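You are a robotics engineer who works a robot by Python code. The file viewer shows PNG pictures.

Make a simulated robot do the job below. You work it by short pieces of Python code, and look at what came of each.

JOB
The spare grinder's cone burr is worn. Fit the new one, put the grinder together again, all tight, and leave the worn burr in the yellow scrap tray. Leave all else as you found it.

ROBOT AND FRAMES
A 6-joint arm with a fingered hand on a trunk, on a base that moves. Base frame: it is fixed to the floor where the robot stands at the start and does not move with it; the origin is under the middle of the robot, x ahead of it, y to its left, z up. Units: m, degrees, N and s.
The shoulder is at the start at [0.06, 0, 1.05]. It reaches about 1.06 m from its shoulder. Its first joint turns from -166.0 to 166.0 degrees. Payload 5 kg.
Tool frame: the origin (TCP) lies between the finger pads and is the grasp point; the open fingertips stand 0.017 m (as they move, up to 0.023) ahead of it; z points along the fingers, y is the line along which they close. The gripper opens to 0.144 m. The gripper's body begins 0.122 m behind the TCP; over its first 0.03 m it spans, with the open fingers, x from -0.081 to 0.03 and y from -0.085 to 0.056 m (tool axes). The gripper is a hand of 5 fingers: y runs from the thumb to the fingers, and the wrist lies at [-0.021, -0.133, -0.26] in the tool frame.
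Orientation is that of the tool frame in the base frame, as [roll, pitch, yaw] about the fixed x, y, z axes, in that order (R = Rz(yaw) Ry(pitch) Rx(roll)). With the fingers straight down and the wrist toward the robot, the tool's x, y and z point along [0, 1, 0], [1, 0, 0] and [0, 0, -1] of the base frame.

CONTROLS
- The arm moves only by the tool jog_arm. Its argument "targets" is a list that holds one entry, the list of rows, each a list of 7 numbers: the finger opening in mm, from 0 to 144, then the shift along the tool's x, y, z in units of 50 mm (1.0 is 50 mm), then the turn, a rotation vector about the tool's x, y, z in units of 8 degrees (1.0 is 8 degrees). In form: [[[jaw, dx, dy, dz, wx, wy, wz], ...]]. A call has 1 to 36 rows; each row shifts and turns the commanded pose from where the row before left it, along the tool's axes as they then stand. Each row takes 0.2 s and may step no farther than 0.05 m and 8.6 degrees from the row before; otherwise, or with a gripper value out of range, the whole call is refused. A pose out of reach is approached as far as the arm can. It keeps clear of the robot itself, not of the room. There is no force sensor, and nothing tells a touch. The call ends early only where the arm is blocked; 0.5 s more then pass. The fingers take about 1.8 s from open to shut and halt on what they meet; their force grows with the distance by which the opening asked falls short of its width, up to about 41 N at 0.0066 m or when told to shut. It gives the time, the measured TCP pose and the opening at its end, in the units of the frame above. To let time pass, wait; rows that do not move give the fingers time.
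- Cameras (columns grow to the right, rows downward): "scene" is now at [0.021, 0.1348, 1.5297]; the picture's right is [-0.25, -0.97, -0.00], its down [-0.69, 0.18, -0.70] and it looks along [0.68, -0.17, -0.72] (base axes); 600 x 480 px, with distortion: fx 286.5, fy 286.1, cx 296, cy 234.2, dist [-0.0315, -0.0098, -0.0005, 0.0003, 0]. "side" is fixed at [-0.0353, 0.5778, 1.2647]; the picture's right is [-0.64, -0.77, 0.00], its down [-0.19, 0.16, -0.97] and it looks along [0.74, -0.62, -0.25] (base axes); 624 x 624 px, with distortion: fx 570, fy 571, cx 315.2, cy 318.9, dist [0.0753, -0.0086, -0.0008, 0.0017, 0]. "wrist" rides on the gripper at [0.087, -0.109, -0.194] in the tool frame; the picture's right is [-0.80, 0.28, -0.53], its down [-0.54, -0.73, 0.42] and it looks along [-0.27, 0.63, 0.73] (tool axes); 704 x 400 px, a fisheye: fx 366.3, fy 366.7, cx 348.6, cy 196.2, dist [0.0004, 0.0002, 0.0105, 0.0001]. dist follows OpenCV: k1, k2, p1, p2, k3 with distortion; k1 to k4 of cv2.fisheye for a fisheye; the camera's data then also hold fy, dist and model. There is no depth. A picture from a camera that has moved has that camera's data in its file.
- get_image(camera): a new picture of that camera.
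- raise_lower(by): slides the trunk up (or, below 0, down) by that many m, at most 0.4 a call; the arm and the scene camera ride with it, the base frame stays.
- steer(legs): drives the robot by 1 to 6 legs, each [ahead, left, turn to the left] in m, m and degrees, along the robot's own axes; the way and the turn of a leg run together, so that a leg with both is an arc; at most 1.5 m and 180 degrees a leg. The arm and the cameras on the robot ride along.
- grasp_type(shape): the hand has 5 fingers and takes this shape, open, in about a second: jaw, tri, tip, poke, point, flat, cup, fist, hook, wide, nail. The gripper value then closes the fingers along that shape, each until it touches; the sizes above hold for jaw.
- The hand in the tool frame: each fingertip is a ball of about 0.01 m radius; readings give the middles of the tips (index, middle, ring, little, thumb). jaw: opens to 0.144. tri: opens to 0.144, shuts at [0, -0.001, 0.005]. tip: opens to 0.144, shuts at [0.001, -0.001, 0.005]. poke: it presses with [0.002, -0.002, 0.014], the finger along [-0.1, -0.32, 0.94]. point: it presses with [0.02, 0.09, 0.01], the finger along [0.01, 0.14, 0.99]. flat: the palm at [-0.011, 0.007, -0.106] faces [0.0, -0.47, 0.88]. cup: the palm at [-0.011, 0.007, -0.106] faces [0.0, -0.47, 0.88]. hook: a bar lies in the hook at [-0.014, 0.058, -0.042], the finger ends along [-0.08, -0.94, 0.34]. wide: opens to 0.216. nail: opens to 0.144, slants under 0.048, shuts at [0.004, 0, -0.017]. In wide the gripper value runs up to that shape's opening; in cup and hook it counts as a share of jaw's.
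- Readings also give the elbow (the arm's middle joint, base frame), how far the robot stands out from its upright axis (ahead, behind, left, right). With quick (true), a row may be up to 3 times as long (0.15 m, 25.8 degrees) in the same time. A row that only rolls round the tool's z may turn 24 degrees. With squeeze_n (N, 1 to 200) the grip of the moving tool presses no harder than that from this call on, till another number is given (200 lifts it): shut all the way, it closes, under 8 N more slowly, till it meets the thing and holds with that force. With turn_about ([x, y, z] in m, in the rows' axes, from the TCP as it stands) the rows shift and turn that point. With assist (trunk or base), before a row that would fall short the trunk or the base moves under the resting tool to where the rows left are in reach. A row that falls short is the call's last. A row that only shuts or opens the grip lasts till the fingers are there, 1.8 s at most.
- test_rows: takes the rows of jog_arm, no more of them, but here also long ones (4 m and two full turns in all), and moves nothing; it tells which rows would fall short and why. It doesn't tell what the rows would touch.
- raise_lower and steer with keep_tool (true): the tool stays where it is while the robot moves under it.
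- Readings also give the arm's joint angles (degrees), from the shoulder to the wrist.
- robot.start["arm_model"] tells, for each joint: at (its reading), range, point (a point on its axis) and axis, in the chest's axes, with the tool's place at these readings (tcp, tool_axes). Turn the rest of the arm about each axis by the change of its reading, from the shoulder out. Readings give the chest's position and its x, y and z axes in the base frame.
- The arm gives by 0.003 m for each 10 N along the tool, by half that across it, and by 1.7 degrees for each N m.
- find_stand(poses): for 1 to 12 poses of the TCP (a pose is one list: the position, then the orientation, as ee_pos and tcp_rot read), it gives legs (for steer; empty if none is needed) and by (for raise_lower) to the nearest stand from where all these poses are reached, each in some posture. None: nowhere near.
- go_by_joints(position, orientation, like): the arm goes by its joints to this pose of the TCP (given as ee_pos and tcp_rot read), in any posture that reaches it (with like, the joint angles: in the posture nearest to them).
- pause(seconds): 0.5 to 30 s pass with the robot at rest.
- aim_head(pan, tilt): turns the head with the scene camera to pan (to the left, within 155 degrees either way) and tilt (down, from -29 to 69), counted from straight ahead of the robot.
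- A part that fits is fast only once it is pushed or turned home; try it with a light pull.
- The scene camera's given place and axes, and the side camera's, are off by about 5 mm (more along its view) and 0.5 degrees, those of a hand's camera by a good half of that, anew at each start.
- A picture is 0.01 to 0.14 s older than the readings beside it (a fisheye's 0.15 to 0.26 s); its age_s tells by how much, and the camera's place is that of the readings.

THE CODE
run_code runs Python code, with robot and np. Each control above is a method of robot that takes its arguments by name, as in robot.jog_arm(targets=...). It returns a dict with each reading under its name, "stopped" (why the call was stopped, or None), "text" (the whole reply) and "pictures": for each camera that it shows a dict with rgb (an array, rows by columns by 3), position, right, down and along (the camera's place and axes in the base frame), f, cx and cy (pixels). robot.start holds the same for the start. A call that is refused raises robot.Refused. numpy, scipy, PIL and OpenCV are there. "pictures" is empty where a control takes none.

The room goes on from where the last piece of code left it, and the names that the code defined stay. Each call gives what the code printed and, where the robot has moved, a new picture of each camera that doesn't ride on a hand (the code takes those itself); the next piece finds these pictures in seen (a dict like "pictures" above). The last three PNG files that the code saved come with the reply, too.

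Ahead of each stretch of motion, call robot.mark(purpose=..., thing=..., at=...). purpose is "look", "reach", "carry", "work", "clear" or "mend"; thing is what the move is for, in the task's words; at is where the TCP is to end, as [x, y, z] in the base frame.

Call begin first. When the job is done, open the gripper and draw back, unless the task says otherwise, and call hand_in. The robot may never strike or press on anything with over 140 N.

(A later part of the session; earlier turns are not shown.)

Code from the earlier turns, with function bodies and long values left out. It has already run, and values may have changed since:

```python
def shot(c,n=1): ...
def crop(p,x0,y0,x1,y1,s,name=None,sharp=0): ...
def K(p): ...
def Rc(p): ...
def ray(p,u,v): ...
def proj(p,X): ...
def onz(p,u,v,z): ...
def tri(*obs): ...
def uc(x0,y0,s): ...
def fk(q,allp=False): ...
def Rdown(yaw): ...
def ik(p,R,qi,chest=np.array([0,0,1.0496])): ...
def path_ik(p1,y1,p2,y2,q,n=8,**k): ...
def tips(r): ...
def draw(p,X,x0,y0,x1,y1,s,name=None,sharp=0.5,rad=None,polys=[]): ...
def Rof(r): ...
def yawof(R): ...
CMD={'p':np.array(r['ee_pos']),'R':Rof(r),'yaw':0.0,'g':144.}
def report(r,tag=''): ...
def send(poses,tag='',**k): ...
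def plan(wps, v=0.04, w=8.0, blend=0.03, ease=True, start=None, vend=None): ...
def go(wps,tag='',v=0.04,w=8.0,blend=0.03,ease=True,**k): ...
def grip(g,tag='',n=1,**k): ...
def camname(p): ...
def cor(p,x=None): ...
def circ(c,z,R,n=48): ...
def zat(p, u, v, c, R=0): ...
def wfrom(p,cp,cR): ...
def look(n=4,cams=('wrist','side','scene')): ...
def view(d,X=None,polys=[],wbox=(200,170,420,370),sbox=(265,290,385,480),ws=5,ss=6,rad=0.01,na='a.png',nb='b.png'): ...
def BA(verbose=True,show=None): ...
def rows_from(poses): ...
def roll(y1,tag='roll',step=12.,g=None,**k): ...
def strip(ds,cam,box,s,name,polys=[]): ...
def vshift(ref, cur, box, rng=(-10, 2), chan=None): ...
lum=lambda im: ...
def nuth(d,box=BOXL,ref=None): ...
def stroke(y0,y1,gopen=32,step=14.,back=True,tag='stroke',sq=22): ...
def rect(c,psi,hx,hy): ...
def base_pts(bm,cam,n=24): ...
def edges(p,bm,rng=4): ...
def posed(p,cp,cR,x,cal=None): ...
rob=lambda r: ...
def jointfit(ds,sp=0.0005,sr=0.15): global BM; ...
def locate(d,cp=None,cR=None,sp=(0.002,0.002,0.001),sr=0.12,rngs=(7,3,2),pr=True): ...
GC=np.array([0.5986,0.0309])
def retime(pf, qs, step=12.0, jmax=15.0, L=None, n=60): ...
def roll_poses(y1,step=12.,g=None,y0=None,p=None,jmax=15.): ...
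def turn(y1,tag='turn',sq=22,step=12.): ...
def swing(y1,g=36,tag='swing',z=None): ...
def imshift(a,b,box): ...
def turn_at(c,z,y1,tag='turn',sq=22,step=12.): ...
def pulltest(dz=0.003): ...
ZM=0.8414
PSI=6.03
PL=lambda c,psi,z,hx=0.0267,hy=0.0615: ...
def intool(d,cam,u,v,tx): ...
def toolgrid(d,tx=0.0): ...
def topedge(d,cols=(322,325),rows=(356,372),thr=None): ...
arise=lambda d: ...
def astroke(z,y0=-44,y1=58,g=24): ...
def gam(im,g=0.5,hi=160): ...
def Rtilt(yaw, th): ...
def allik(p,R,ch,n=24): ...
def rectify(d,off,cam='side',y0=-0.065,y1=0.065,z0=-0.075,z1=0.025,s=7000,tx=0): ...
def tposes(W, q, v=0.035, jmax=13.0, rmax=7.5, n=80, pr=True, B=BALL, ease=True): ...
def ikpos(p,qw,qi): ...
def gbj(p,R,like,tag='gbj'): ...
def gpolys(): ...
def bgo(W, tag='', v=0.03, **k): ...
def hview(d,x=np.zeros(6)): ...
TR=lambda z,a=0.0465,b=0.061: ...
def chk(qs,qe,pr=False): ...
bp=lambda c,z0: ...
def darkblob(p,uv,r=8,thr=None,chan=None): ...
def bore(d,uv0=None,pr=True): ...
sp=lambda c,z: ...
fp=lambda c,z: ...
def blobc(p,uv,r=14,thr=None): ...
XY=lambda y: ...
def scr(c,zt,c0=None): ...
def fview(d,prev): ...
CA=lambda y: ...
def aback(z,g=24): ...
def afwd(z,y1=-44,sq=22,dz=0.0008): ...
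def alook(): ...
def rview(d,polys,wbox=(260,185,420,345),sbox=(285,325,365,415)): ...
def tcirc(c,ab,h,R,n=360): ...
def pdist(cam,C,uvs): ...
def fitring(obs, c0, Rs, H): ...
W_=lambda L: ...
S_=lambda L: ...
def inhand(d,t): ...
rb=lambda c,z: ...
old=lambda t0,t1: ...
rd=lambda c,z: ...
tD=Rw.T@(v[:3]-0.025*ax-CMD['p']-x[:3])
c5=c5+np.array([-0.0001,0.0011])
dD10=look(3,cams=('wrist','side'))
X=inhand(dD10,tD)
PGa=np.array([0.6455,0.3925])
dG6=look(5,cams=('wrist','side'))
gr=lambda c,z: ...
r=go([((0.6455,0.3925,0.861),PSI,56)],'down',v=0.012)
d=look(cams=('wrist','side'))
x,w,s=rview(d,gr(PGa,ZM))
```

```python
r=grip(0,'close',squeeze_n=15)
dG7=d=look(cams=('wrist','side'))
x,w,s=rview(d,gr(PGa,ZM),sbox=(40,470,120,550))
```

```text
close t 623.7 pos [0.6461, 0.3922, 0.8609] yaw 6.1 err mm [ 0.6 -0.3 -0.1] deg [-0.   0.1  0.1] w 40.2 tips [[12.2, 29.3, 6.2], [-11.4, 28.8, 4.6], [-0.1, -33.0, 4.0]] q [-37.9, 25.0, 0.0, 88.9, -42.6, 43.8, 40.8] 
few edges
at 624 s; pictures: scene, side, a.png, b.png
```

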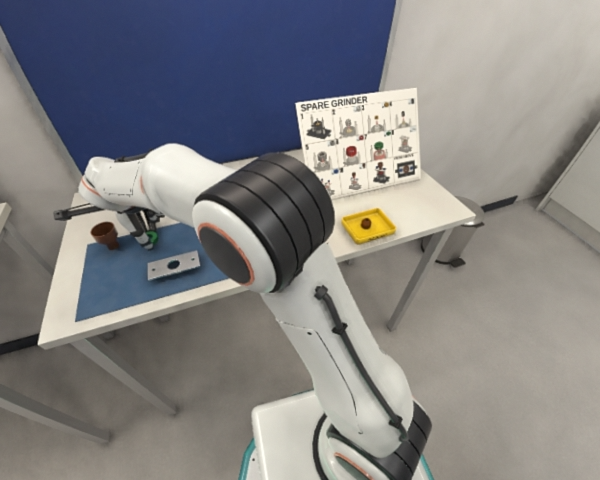

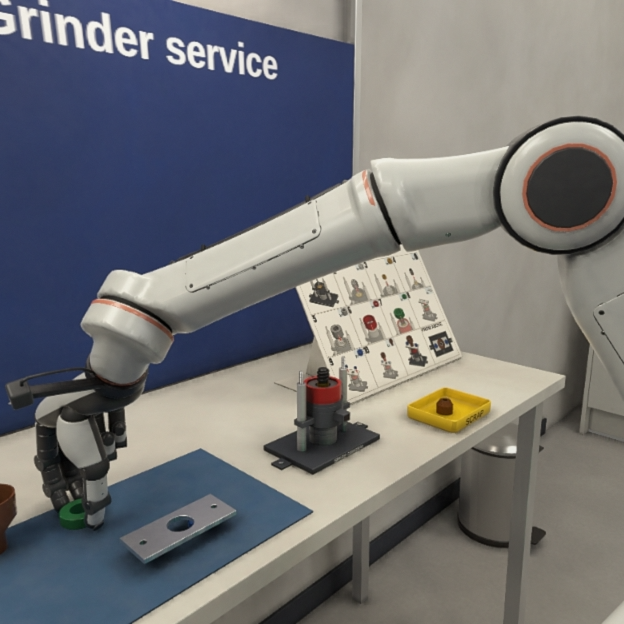

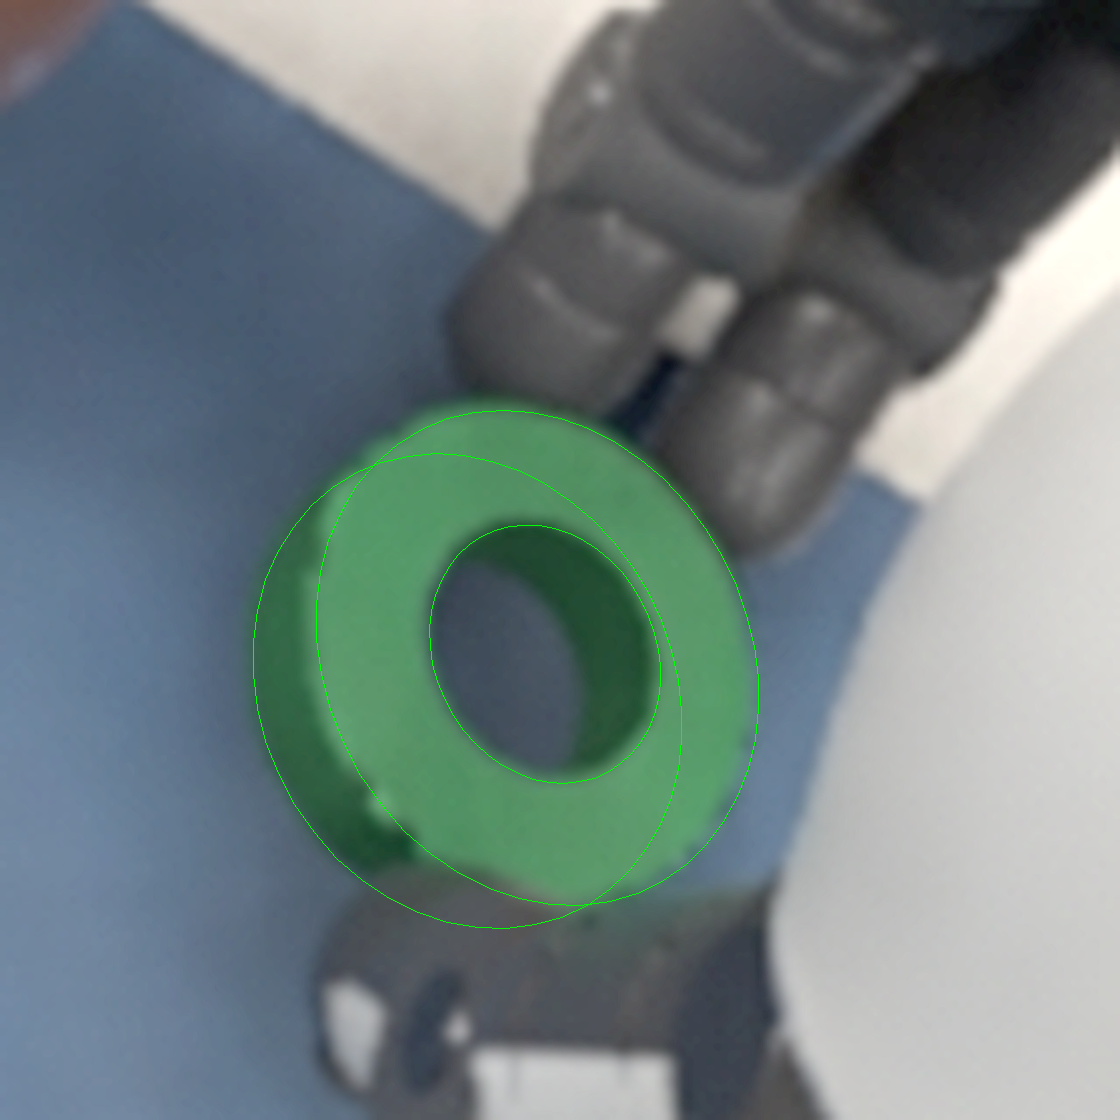

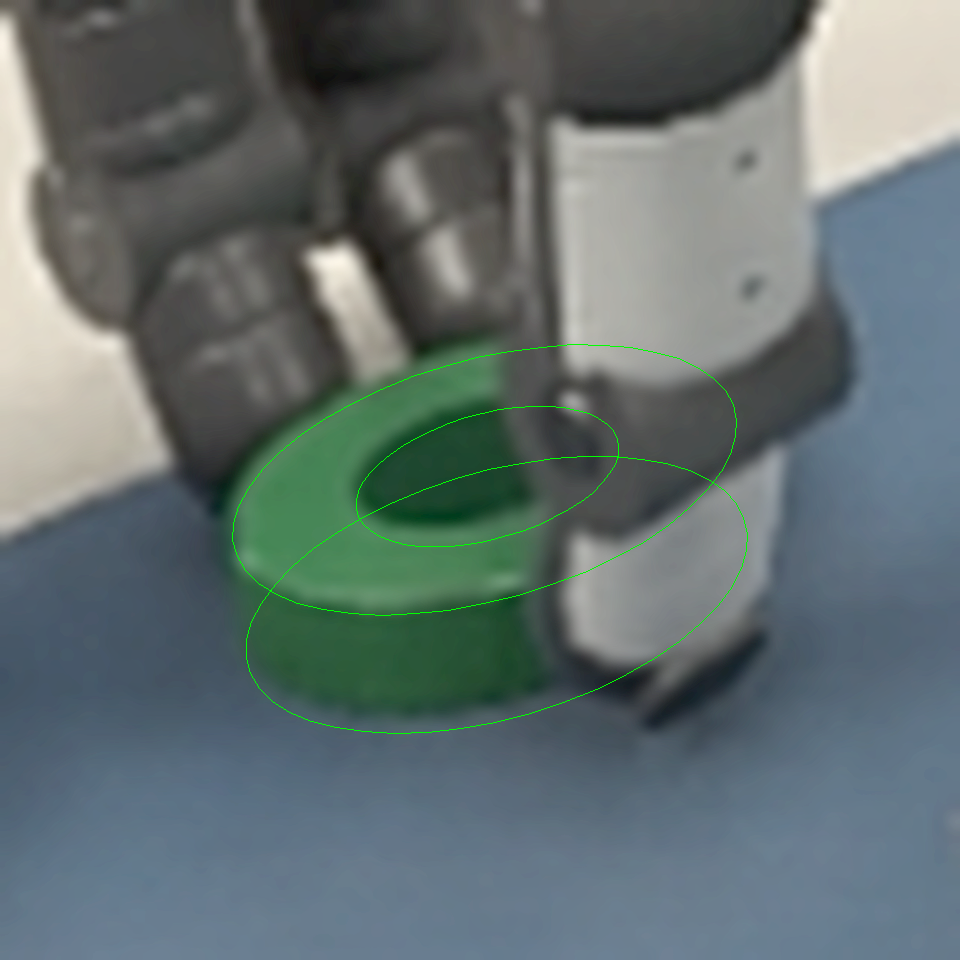

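```python
robot.mark(purpose="carry",thing="green ring",at=[0.5986,0.0309,0.963])
r=go([((0.6455,0.3925,0.90),PSI,0),((0.625,0.25,1.03),PSI,0),((0.5986,0.0309,1.03),PSI,0),((0.5982,0.0309,0.995),PSI,0)],'carry green')
dG8=d=look()
x,w,s=rview(d,gr(np.array([0.5986,0.0309]),0.995-0.0196))
print(x)
```

```text
carry green t 627.5 pos [0.5997, 0.0314, 0.9936] yaw 6.1 err mm [ 1.5  0.5 -1.4] deg [-0.   0.1  0.1] w 39.5 tips [[13.4, 28.9, 5.6], [-11.6, 28.1, 5.5], [0.8, -32.4, 4.5]] q [0.7, -6.6, 0.0, 108.9, -6.3, 47.8, -22.5] 
loc off mm [-0.9  0.4 -1. ] deg [ 0.05 -0.01 -0.05] sides [10  7 16 24] med px 0.16 sd [0.3 0.3 0.4]
[-0.0009  0.0004 -0.001   0.0009 -0.0002 -0.0009]
at 628 s; pictures: scene, side, a.png, b.png
```

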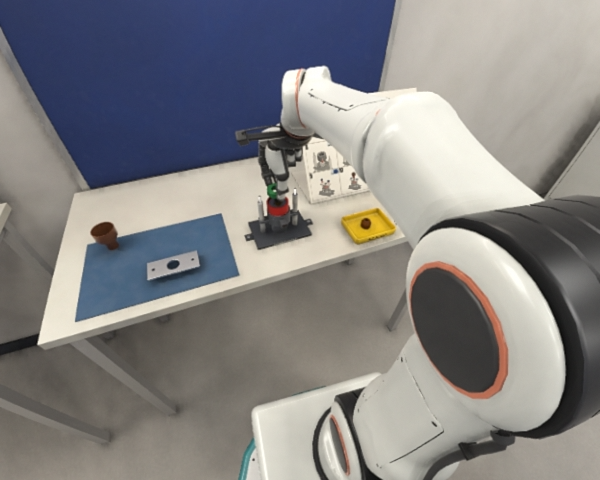

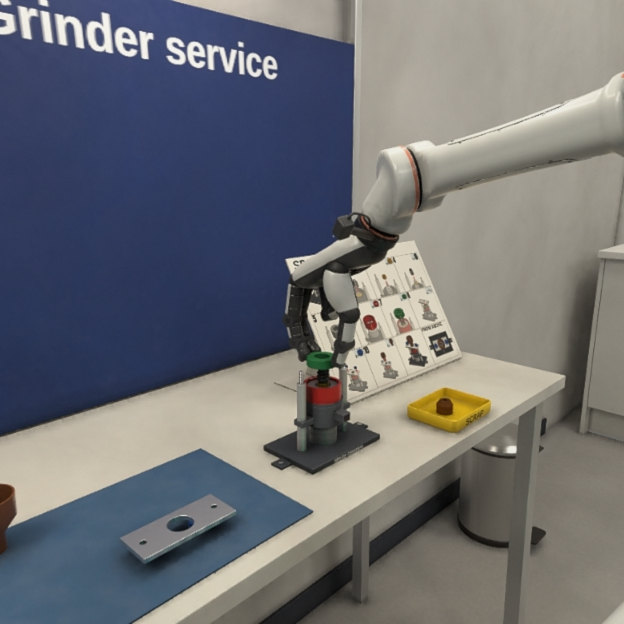

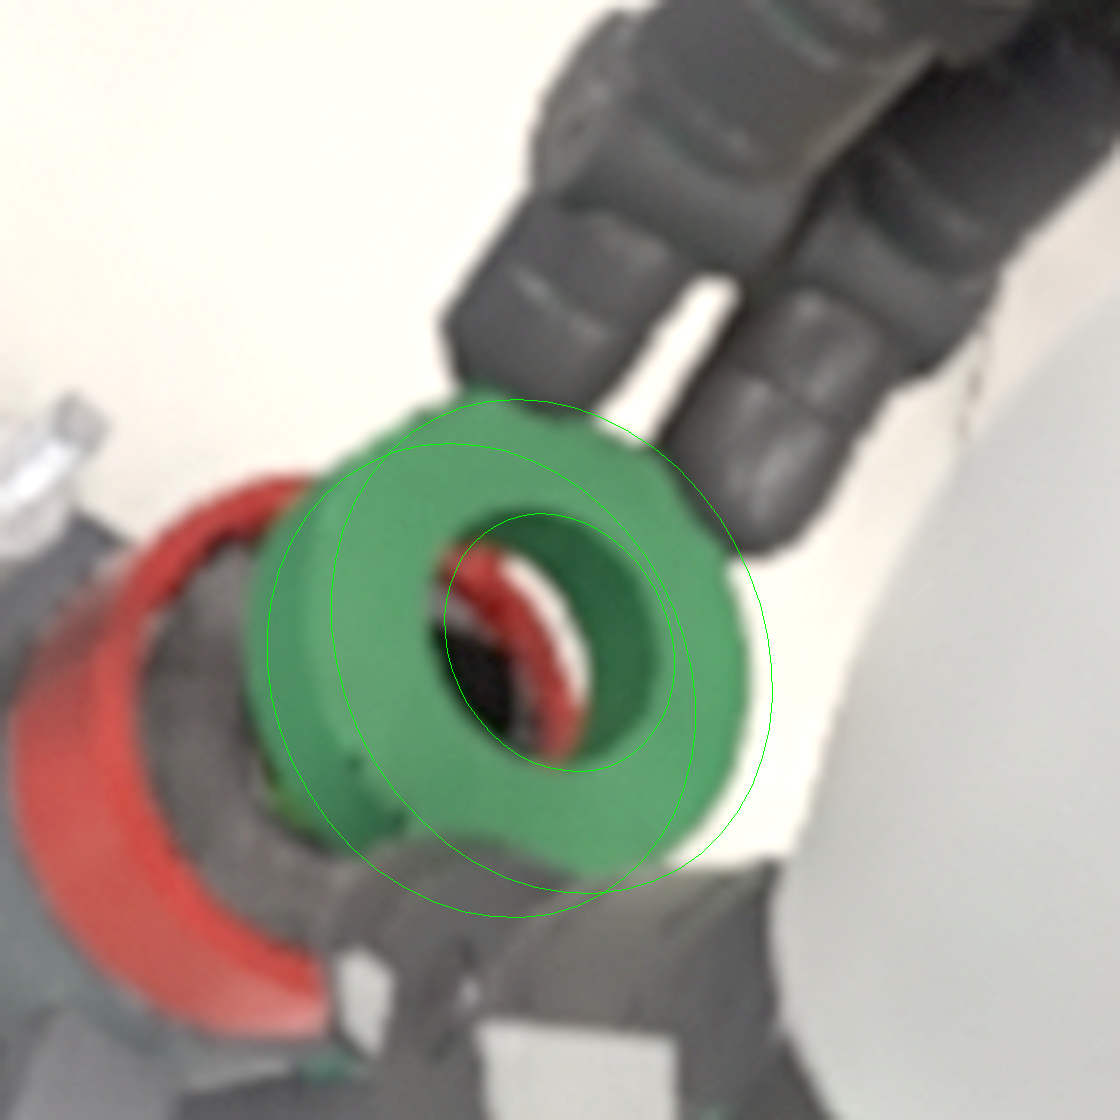

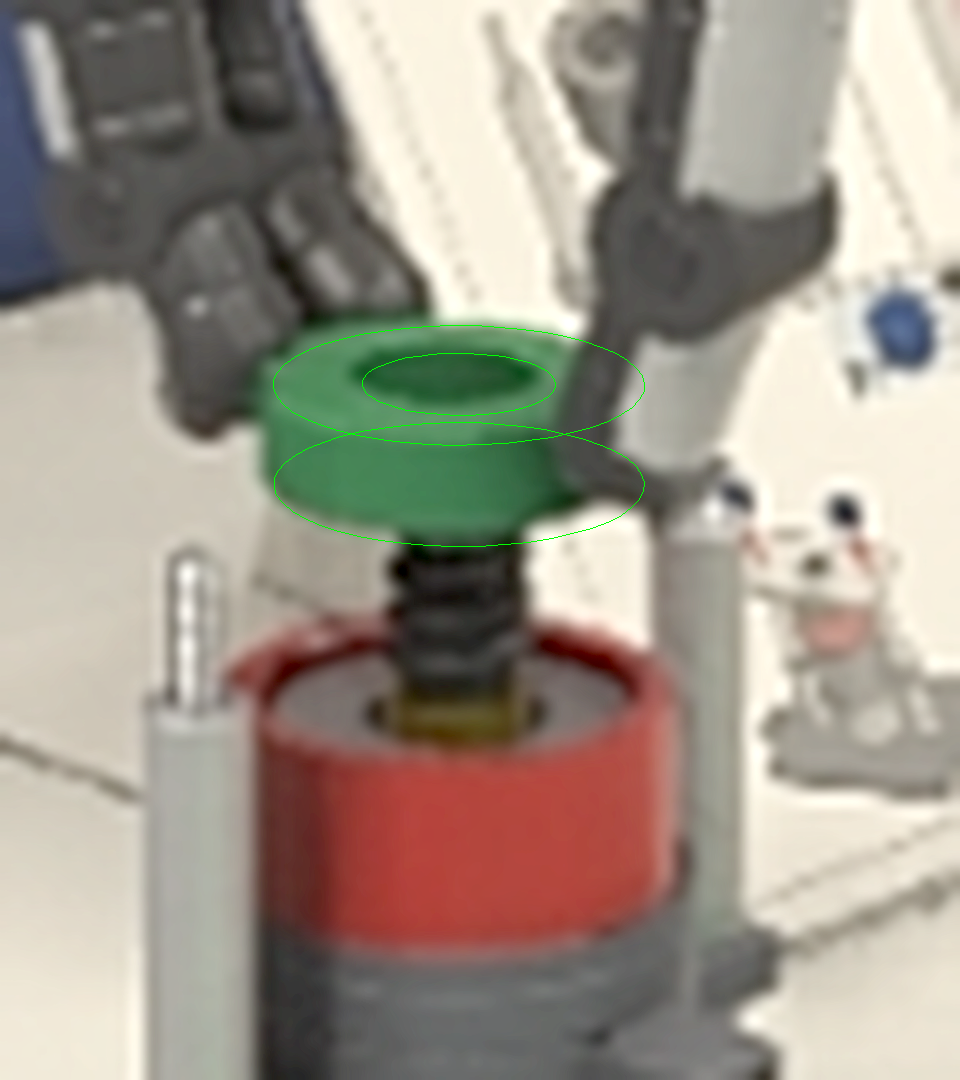

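```python
from scipy.optimize import least_squares
def ringpts(c,ab,h,R,n=360):
    ax=np.array([ab[0],ab[1],1.0]); ax/=np.linalg.norm(ax)
    e1=np.cross([0,1,0],ax); e1/=np.linalg.norm(e1); e2=np.cross(ax,e1)
    t=np.linspace(0,2*np.pi,n)
    return np.array(c)+ax*h+R*(np.cos(t)[:,None]*e1+np.sin(t)[:,None]*e2)
def pdist(P,q):
    a=P[:-1];b=P[1:];d=b-a
    t=np.clip(((q-a)*d).sum(1)/(d*d).sum(1).clip(1e-12),0,1)
    return np.sqrt((((a+t[:,None]*d)-q)**2).sum(1)).min()
def fit2(obs,c0,prior=0.3):
    # obs: (cam, pts(px), R, h)
    def res(v):
        out=[]
        for cam,pts,R,h in obs:
            P=np.asarray(proj(cam,ringpts(np.array(c0)+v[:3]*1e-3,v[3:5]/57.3,h,R)))
            out+=[pdist(P,np.array(q)) for q in pts]
        return np.r_[out,v[3:5]*0.03]
    f=least_squares(res,np.array([.3,.2,.1,.1,.1]),loss='soft_l1',f_scale=0.5)
    print('centre',np.round(np.array(c0)+f.x[:3]*1e-3,4),'off mm',np.round(f.x[:3],1),'lean deg',np.round(f.x[3:],1),'rms',np.sqrt(np.mean(f.fun**2)).round(2))
    return np.array(c0)+f.x[:3]*1e-3,f.x[3:5]/57.3
print(uc(260,185,7)(0,0) if callable(uc(260,185,7)) else uc(260,185,7))
try: print(W_([(0,0)]),S_([(0,0)]))
except Exception as e: print(e)
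```

```text
(259.57142857142856, 184.57142857142858)
[(259.57142857142856, 184.57142857142858)] [(284.5416666666667, 334.5416666666667)]
at 628 s; pictures: none, as the robot has not moved
```

```python
uw=uc(260,185,7); us=uc(285,325,12)
obs=[(w,W_([(432,600),(447,548),(480,520),(530,508),(600,530),(645,590),(657,660),(640,720),(600,755),(555,763),(490,730),(445,670)]),0.0125,0.0135),
     (w,W_([(750,670),(742,600),(735,760),(690,835),(620,440),(430,405)]),0.024,0.0135),
     (w,W_([(245,620),(260,540),(260,730),(300,810)]),0.024,0.0),
     (w,W_([(510,548),(560,590),(590,680),(585,740)]),0.0125,0.0),
     (s,S_([(350,375),(440,345),(537,378),(445,402)]),0.0125,0.0135),
     (s,S_([(258,380),(440,320)]),0.024,0.0135),
     (s,S_([(262,478),(340,518),(440,532),(540,518)]),0.024,0.0)]
c,ab=fit2(obs,(0.5986,0.0309,0.9754))
# red ring rim
obsr=[(w,W_([(300,476),(230,487),(160,530)]),0.029,0.0),
      (s,S_([(228,680),(685,695),(450,770),(330,755),(580,755),(330,618),(580,622)]),0.029,0.0),
      (s,S_([(262,700),(640,690),(450,750)]),0.0247,0.0),
      (w,W_([(135,690),(165,830),(230,915),(310,960),(150,600),(230,520)]),0.0247,0.0)]
cr,abr=fit2(obsr,(0.5986,0.0309,0.946))
polys=[ringpts(c,ab,0,0.024),ringpts(c,ab,0.0135,0.024),ringpts(c,ab,0.0135,0.0125),ringpts(cr,abr,0,0.0247),ringpts(cr,abr,0,0.029)]
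x,w,s=rview(dG8,polys)
```

```text
centre [0.597  0.034  0.9777] off mm [-1.6  3.1  2.3] lean deg [ 1.  -2.1] rms 0.81
centre [0.5977 0.0329 0.9483] off mm [-0.9  2.   2.3] lean deg [ 0.3 -0.3] rms 0.51
loc off mm [-0.9  0.4 -1. ] deg [ 0.05 -0.01 -0.05] sides [10  7 16 24] med px 0.16 sd [0.3 0.3 0.4]
at 628 s; pictures: a.png, b.png
```

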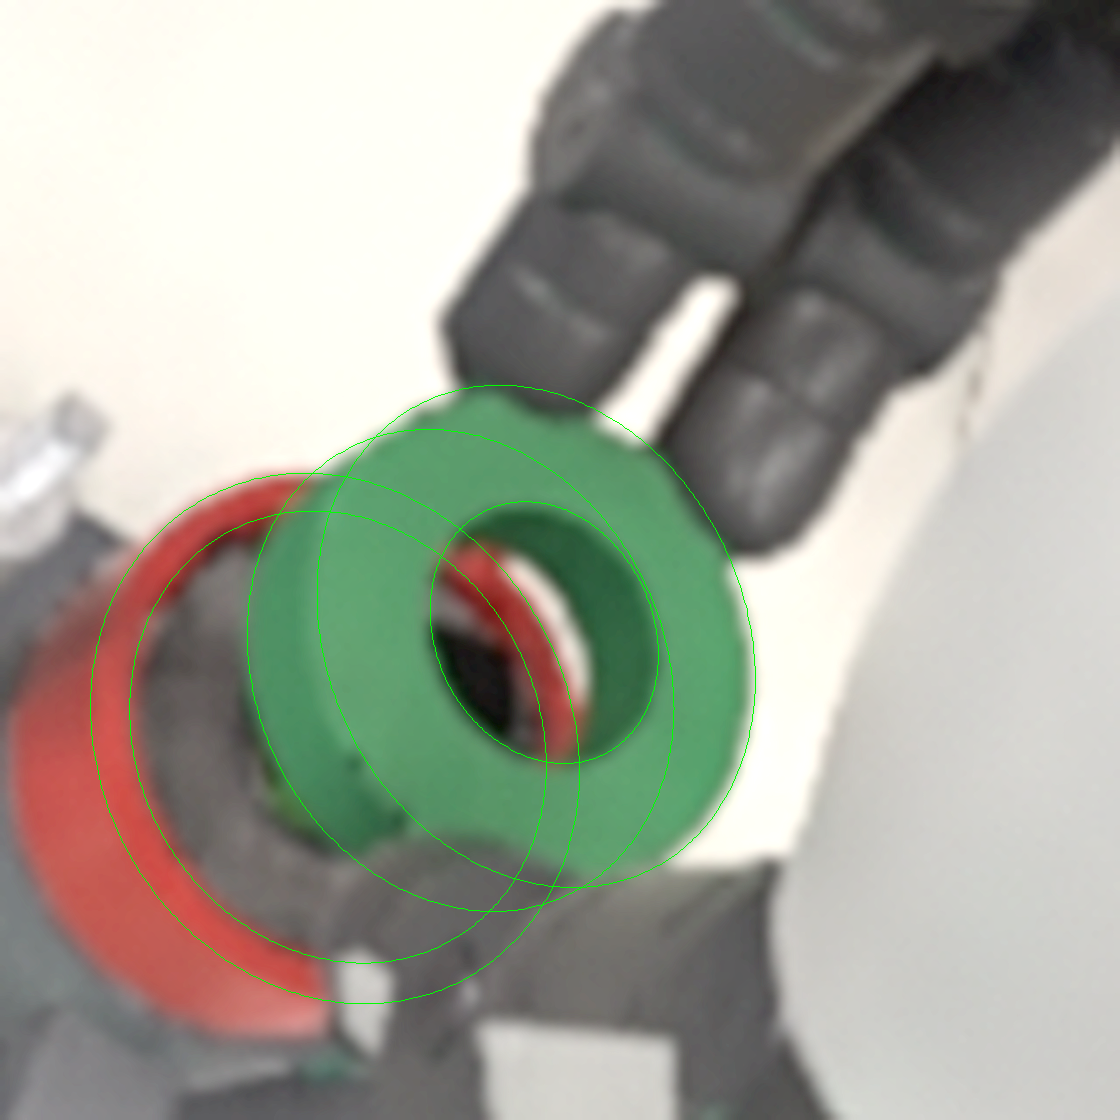

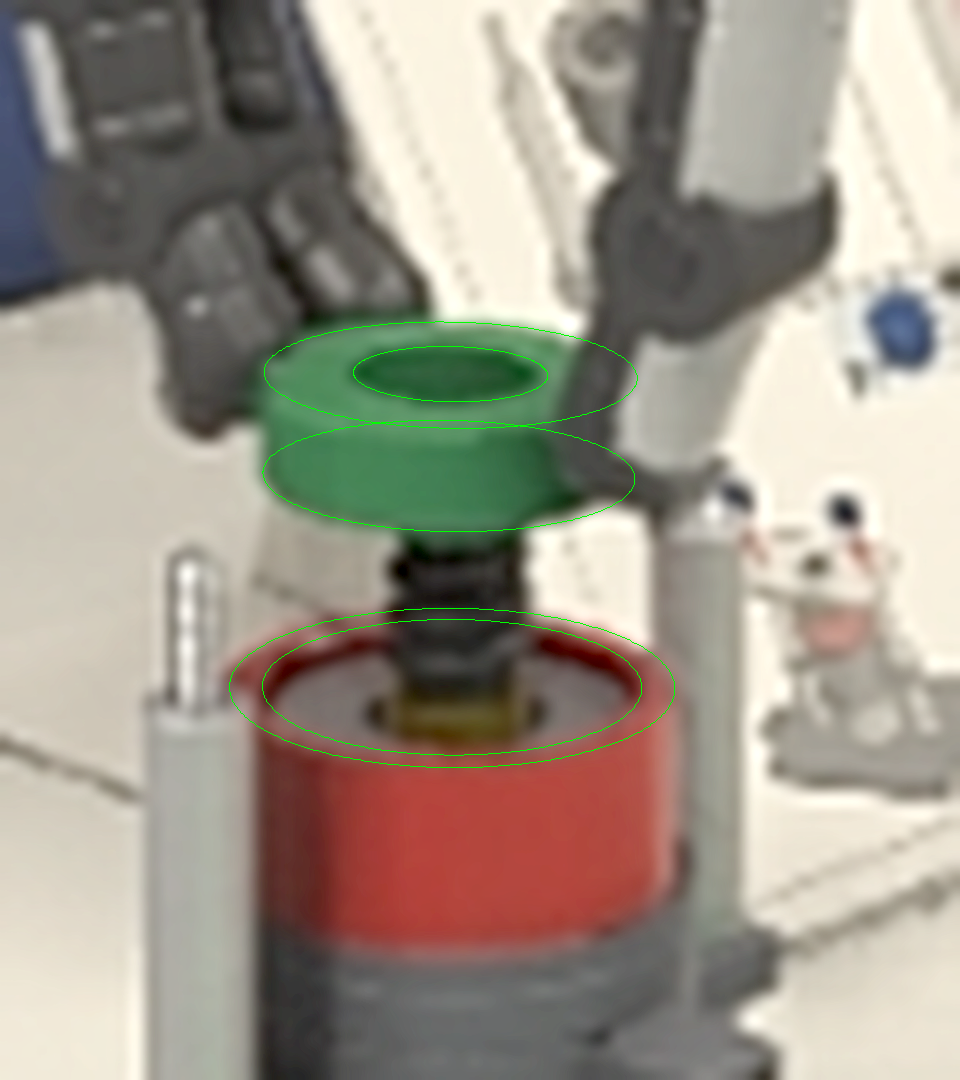

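```python
r=go([((0.5990,0.0297,0.992),PSI,0),((0.5990,0.0297,0.969),PSI,0)],'lower green',v=0.005,blend=0.002)
dG9=d=look()
c2=c+np.array([0.0008,-0.0012,-0.026])
polys=[ringpts(c2,ab,0,0.024),ringpts(c2,ab,0.0135,0.024),ringpts(c2,ab,0.0135,0.0125),ringpts(cr,abr,0,0.029)]
x,w,s=rview(d,polys)
```

```text
lower green t 629.3 pos [0.6006, 0.029, 0.9693] yaw 6.1 err mm [ 1.6 -0.7  0.3] deg [0.1 0.1 0.1] w 39.5 tips [[13.4, 28.9, 5.6], [-11.6, 28.1, 5.5], [0.8, -32.4, 4.5]] q [1.0, -5.8, 0.0, 111.7, -4.4, 43.6, -22.4] 
loc off mm [-0.7  0.5 -0.6] deg [ 0.06 -0.01 -0.04] sides [10  7 17 24] med px 0.15 sd [0.3 0.3 0.4]
at 629 s; pictures: scene, side, a.png, b.png
```

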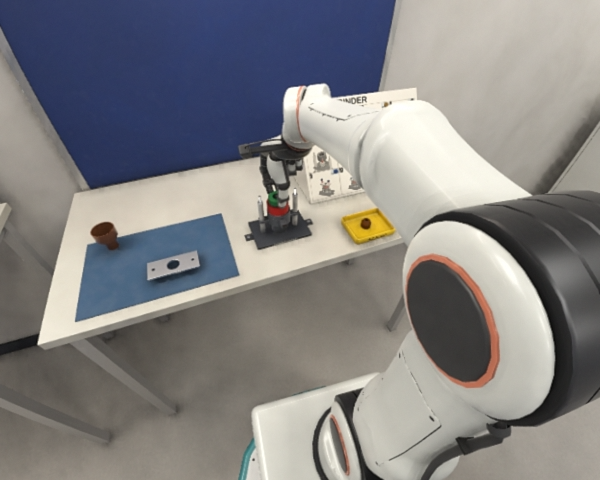

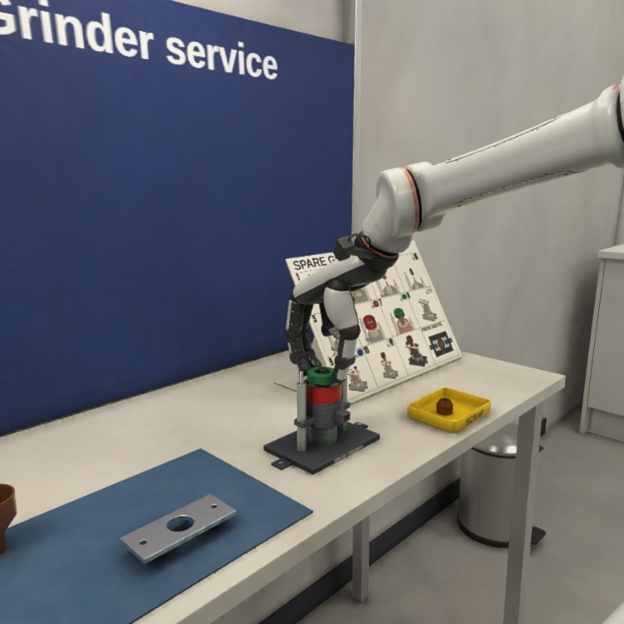

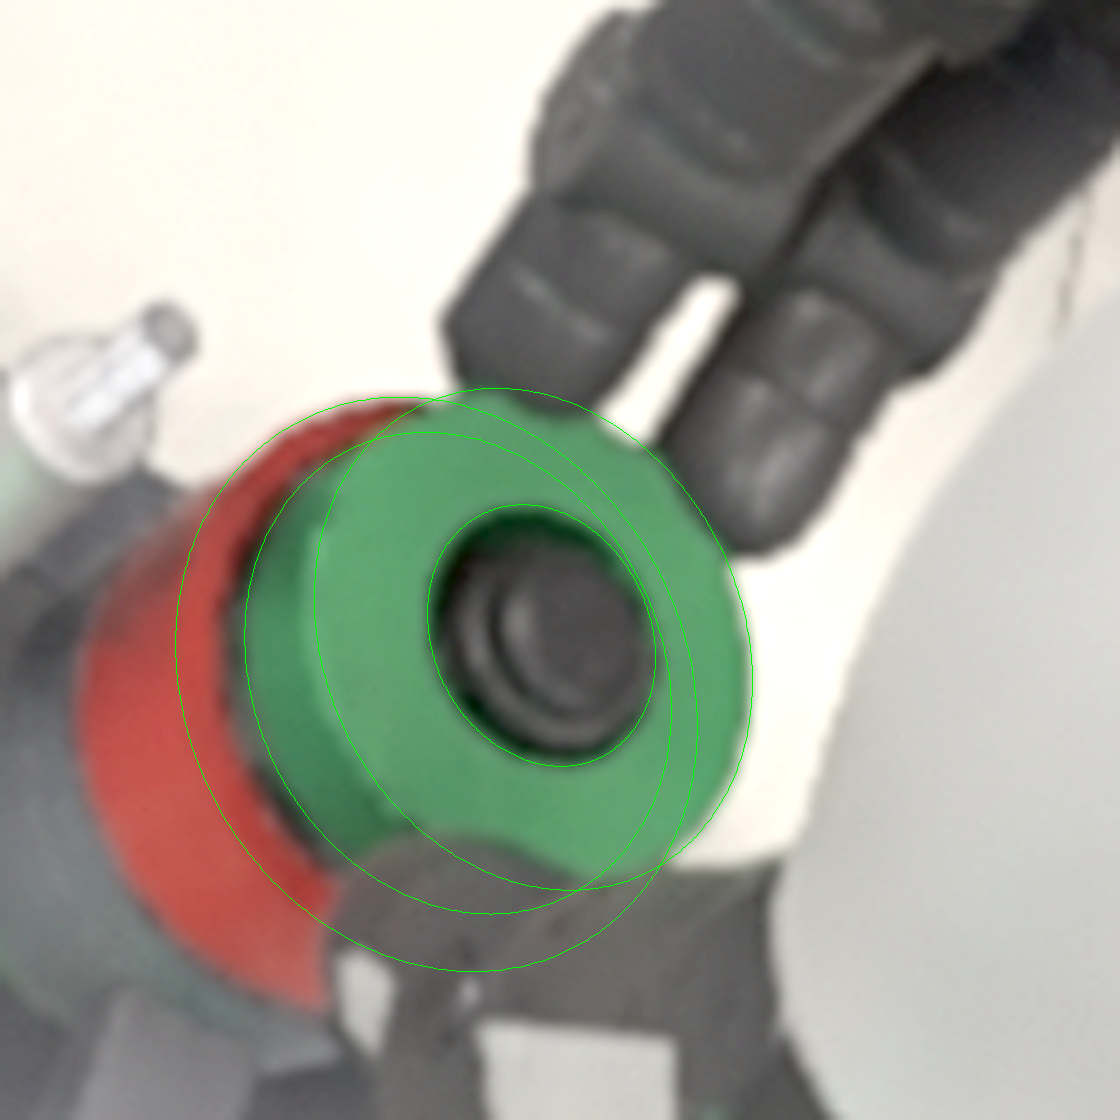

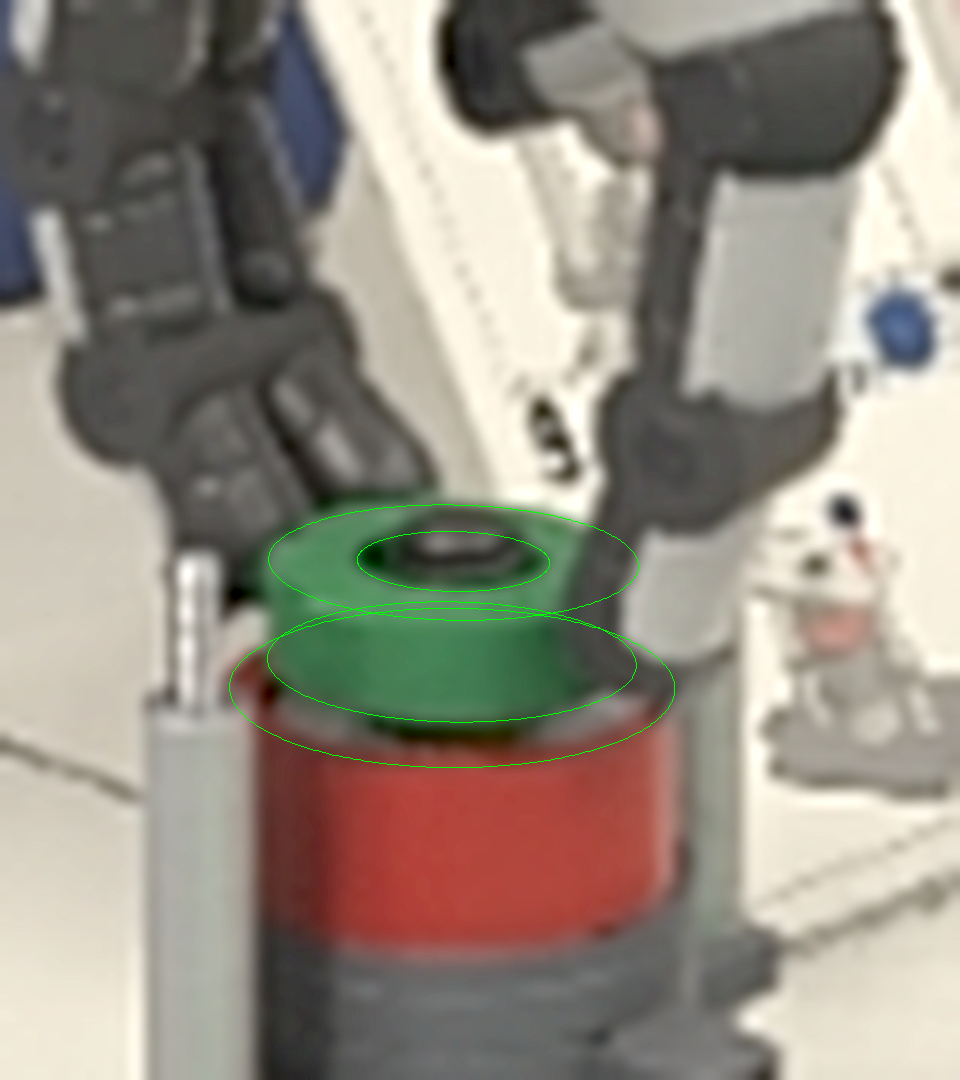

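```python
r=go([((0.5990,0.0297,0.9628),PSI,0)],'seat green',v=0.002)
dG10=d=look()
c3=c2+np.array([0,0,-0.0062])
polys=[ringpts(c3,ab,0,0.024),ringpts(c3,ab,0.0135,0.024),ringpts(c3,ab,0.0135,0.0125),ringpts(cr,abr,0,0.029)]
x,w,s=rview(d,polys)
o=old(190,200)
print(len(o))
```

```text
seat green t 630.7 pos [0.5999, 0.0286, 0.9635] yaw 6.1 err mm [ 0.9 -1.1  0.7] deg [-0.   0.   0.1] w 38.7 tips [[13.4, 28.9, 5.6], [-12.9, 26.7, 5.2], [-0.3, -32.9, 4.6]] q [1.0, -5.7, 0.0, 112.4, -4.0, 42.5, -22.2] 
loc off mm [ 0.  -0.4 -1. ] deg [ 0.05 -0.02 -0.04] sides [10  7 17 24] med px 0.17 sd [0.3 0.3 0.3]
3
at 631 s; pictures: scene, side, a.png, b.png
```

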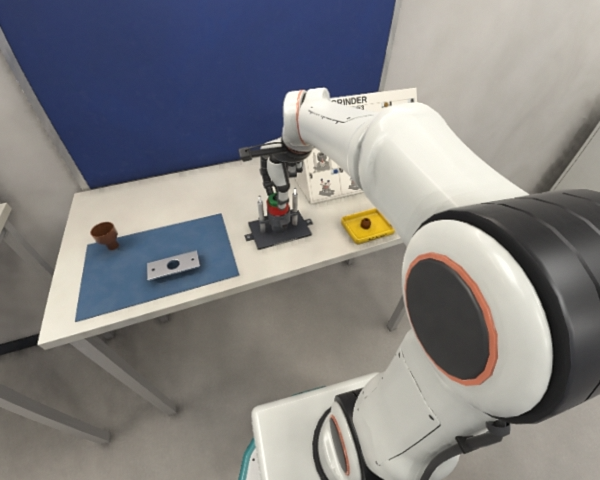

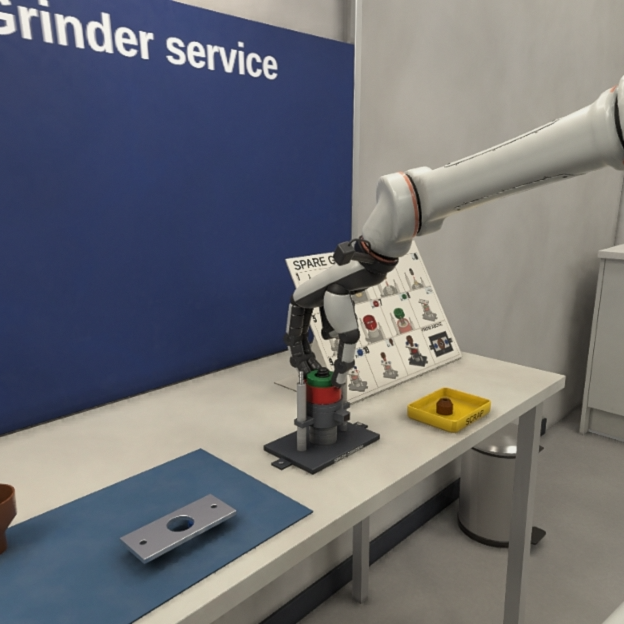

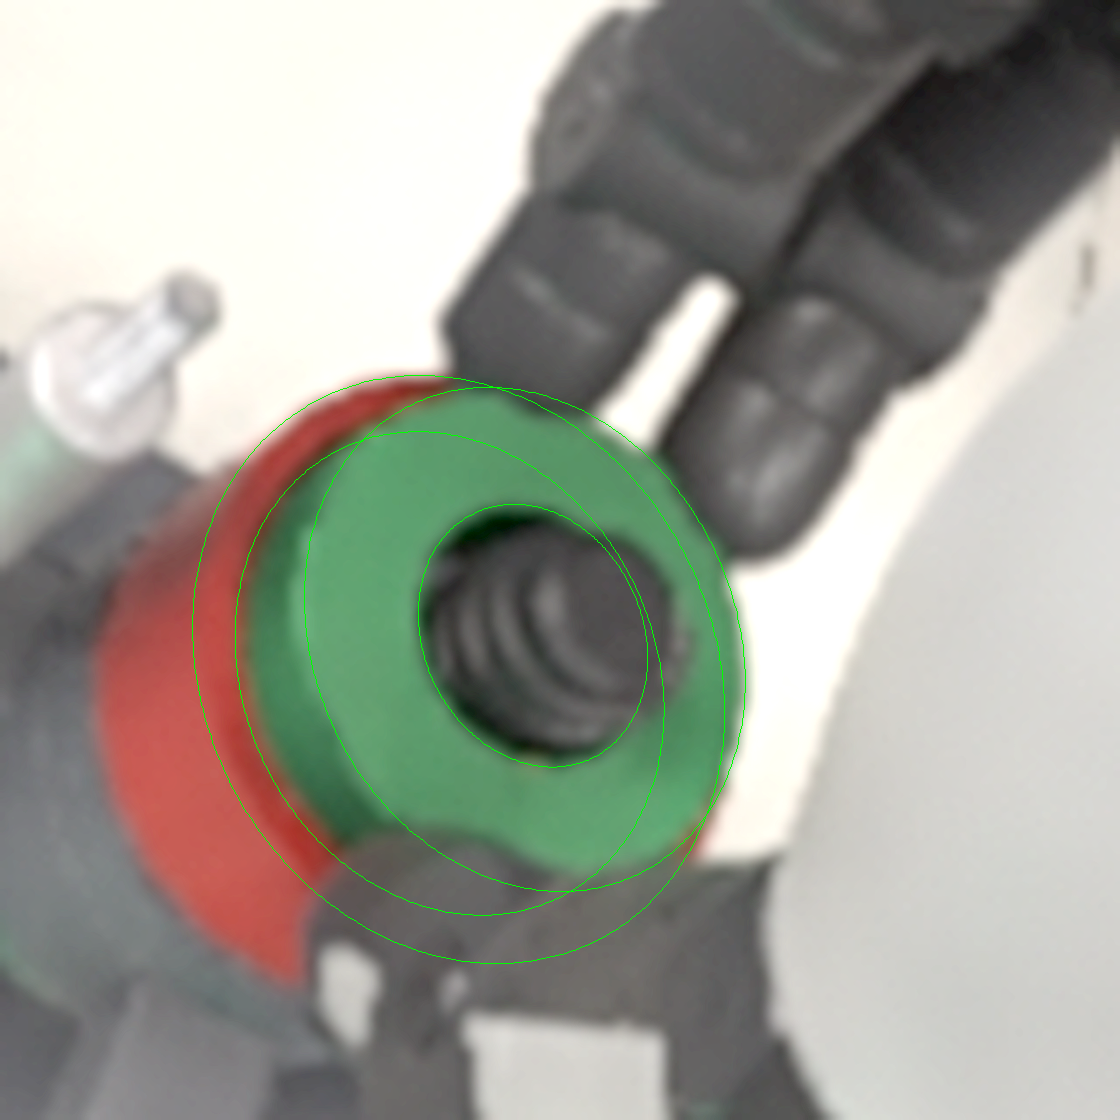

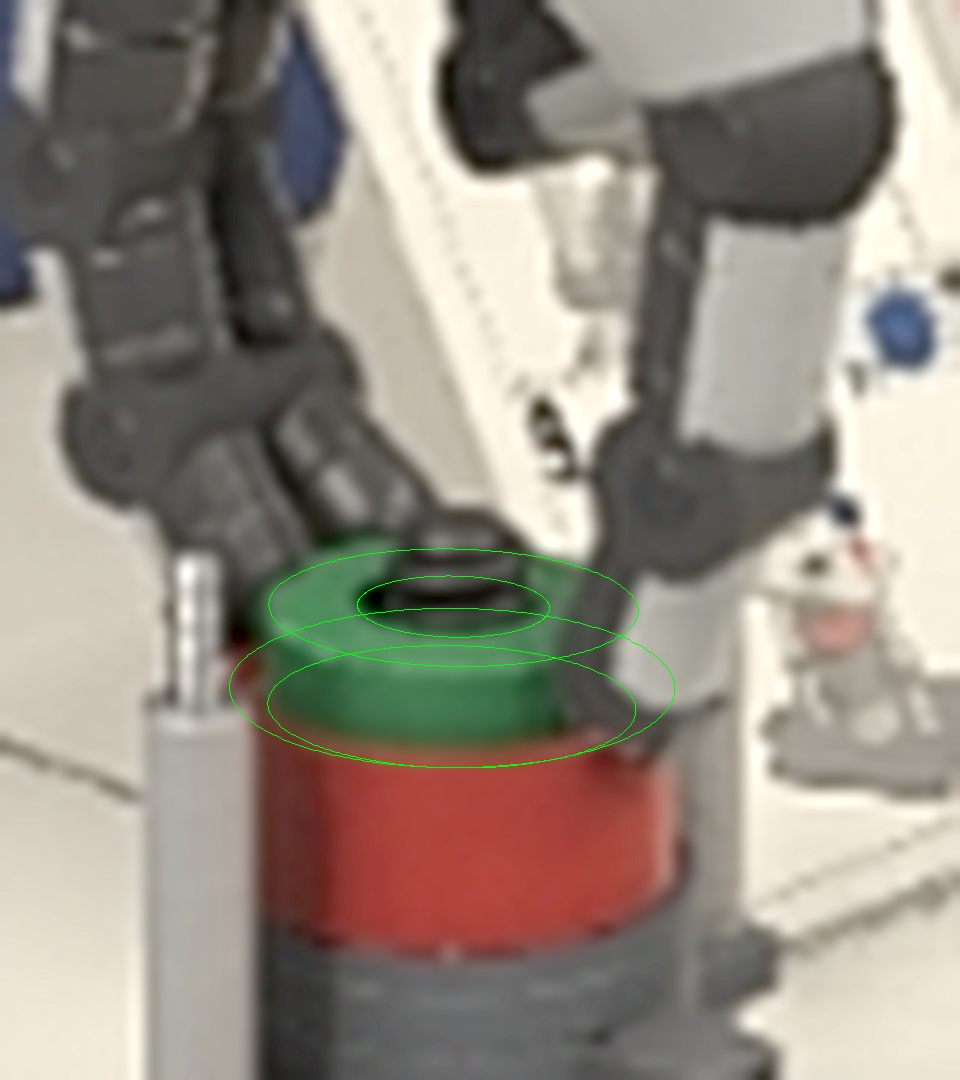

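```python
robot.mark(purpose="clear",thing="green ring",at=[0.599,0.0297,0.9628])
r=grip(60,'open')
dG11=d=look()
o=old(190,200)
print([ (type(k), ) for k in o][:1])
try:
    strip([o[0],d],'side',(295,355,355,415),10,'c.png')
except Exception as e:
    print(e); print(o[0] if not isinstance(o[0],dict) else o[0].keys())
x,w,s=rview(d,gr(GC,0.9437))
```

```text
open t 632.4 pos [0.6005, 0.0291, 0.9636] yaw 6.1 err mm [ 1.5 -0.6  0.8] deg [-0.   0.1  0.1] w 59.9 tips [[13.6, 40.1, 6.4], [-13.2, 42.0, 6.1], [0.1, -42.3, 5.0]] q [1.0, -5.6, 0.0, 112.4, -4.0, 42.6, -22.2] 
[(<class 'dict'>,)]
loc off mm [-0.4  0.3 -1.6] deg [ 0.06 -0.02 -0.03] sides [ 7  7 18 24] med px 0.16 sd [0.3 0.3 0.4]
at 632 s; pictures: scene, side, c.png, a.png, b.png
```

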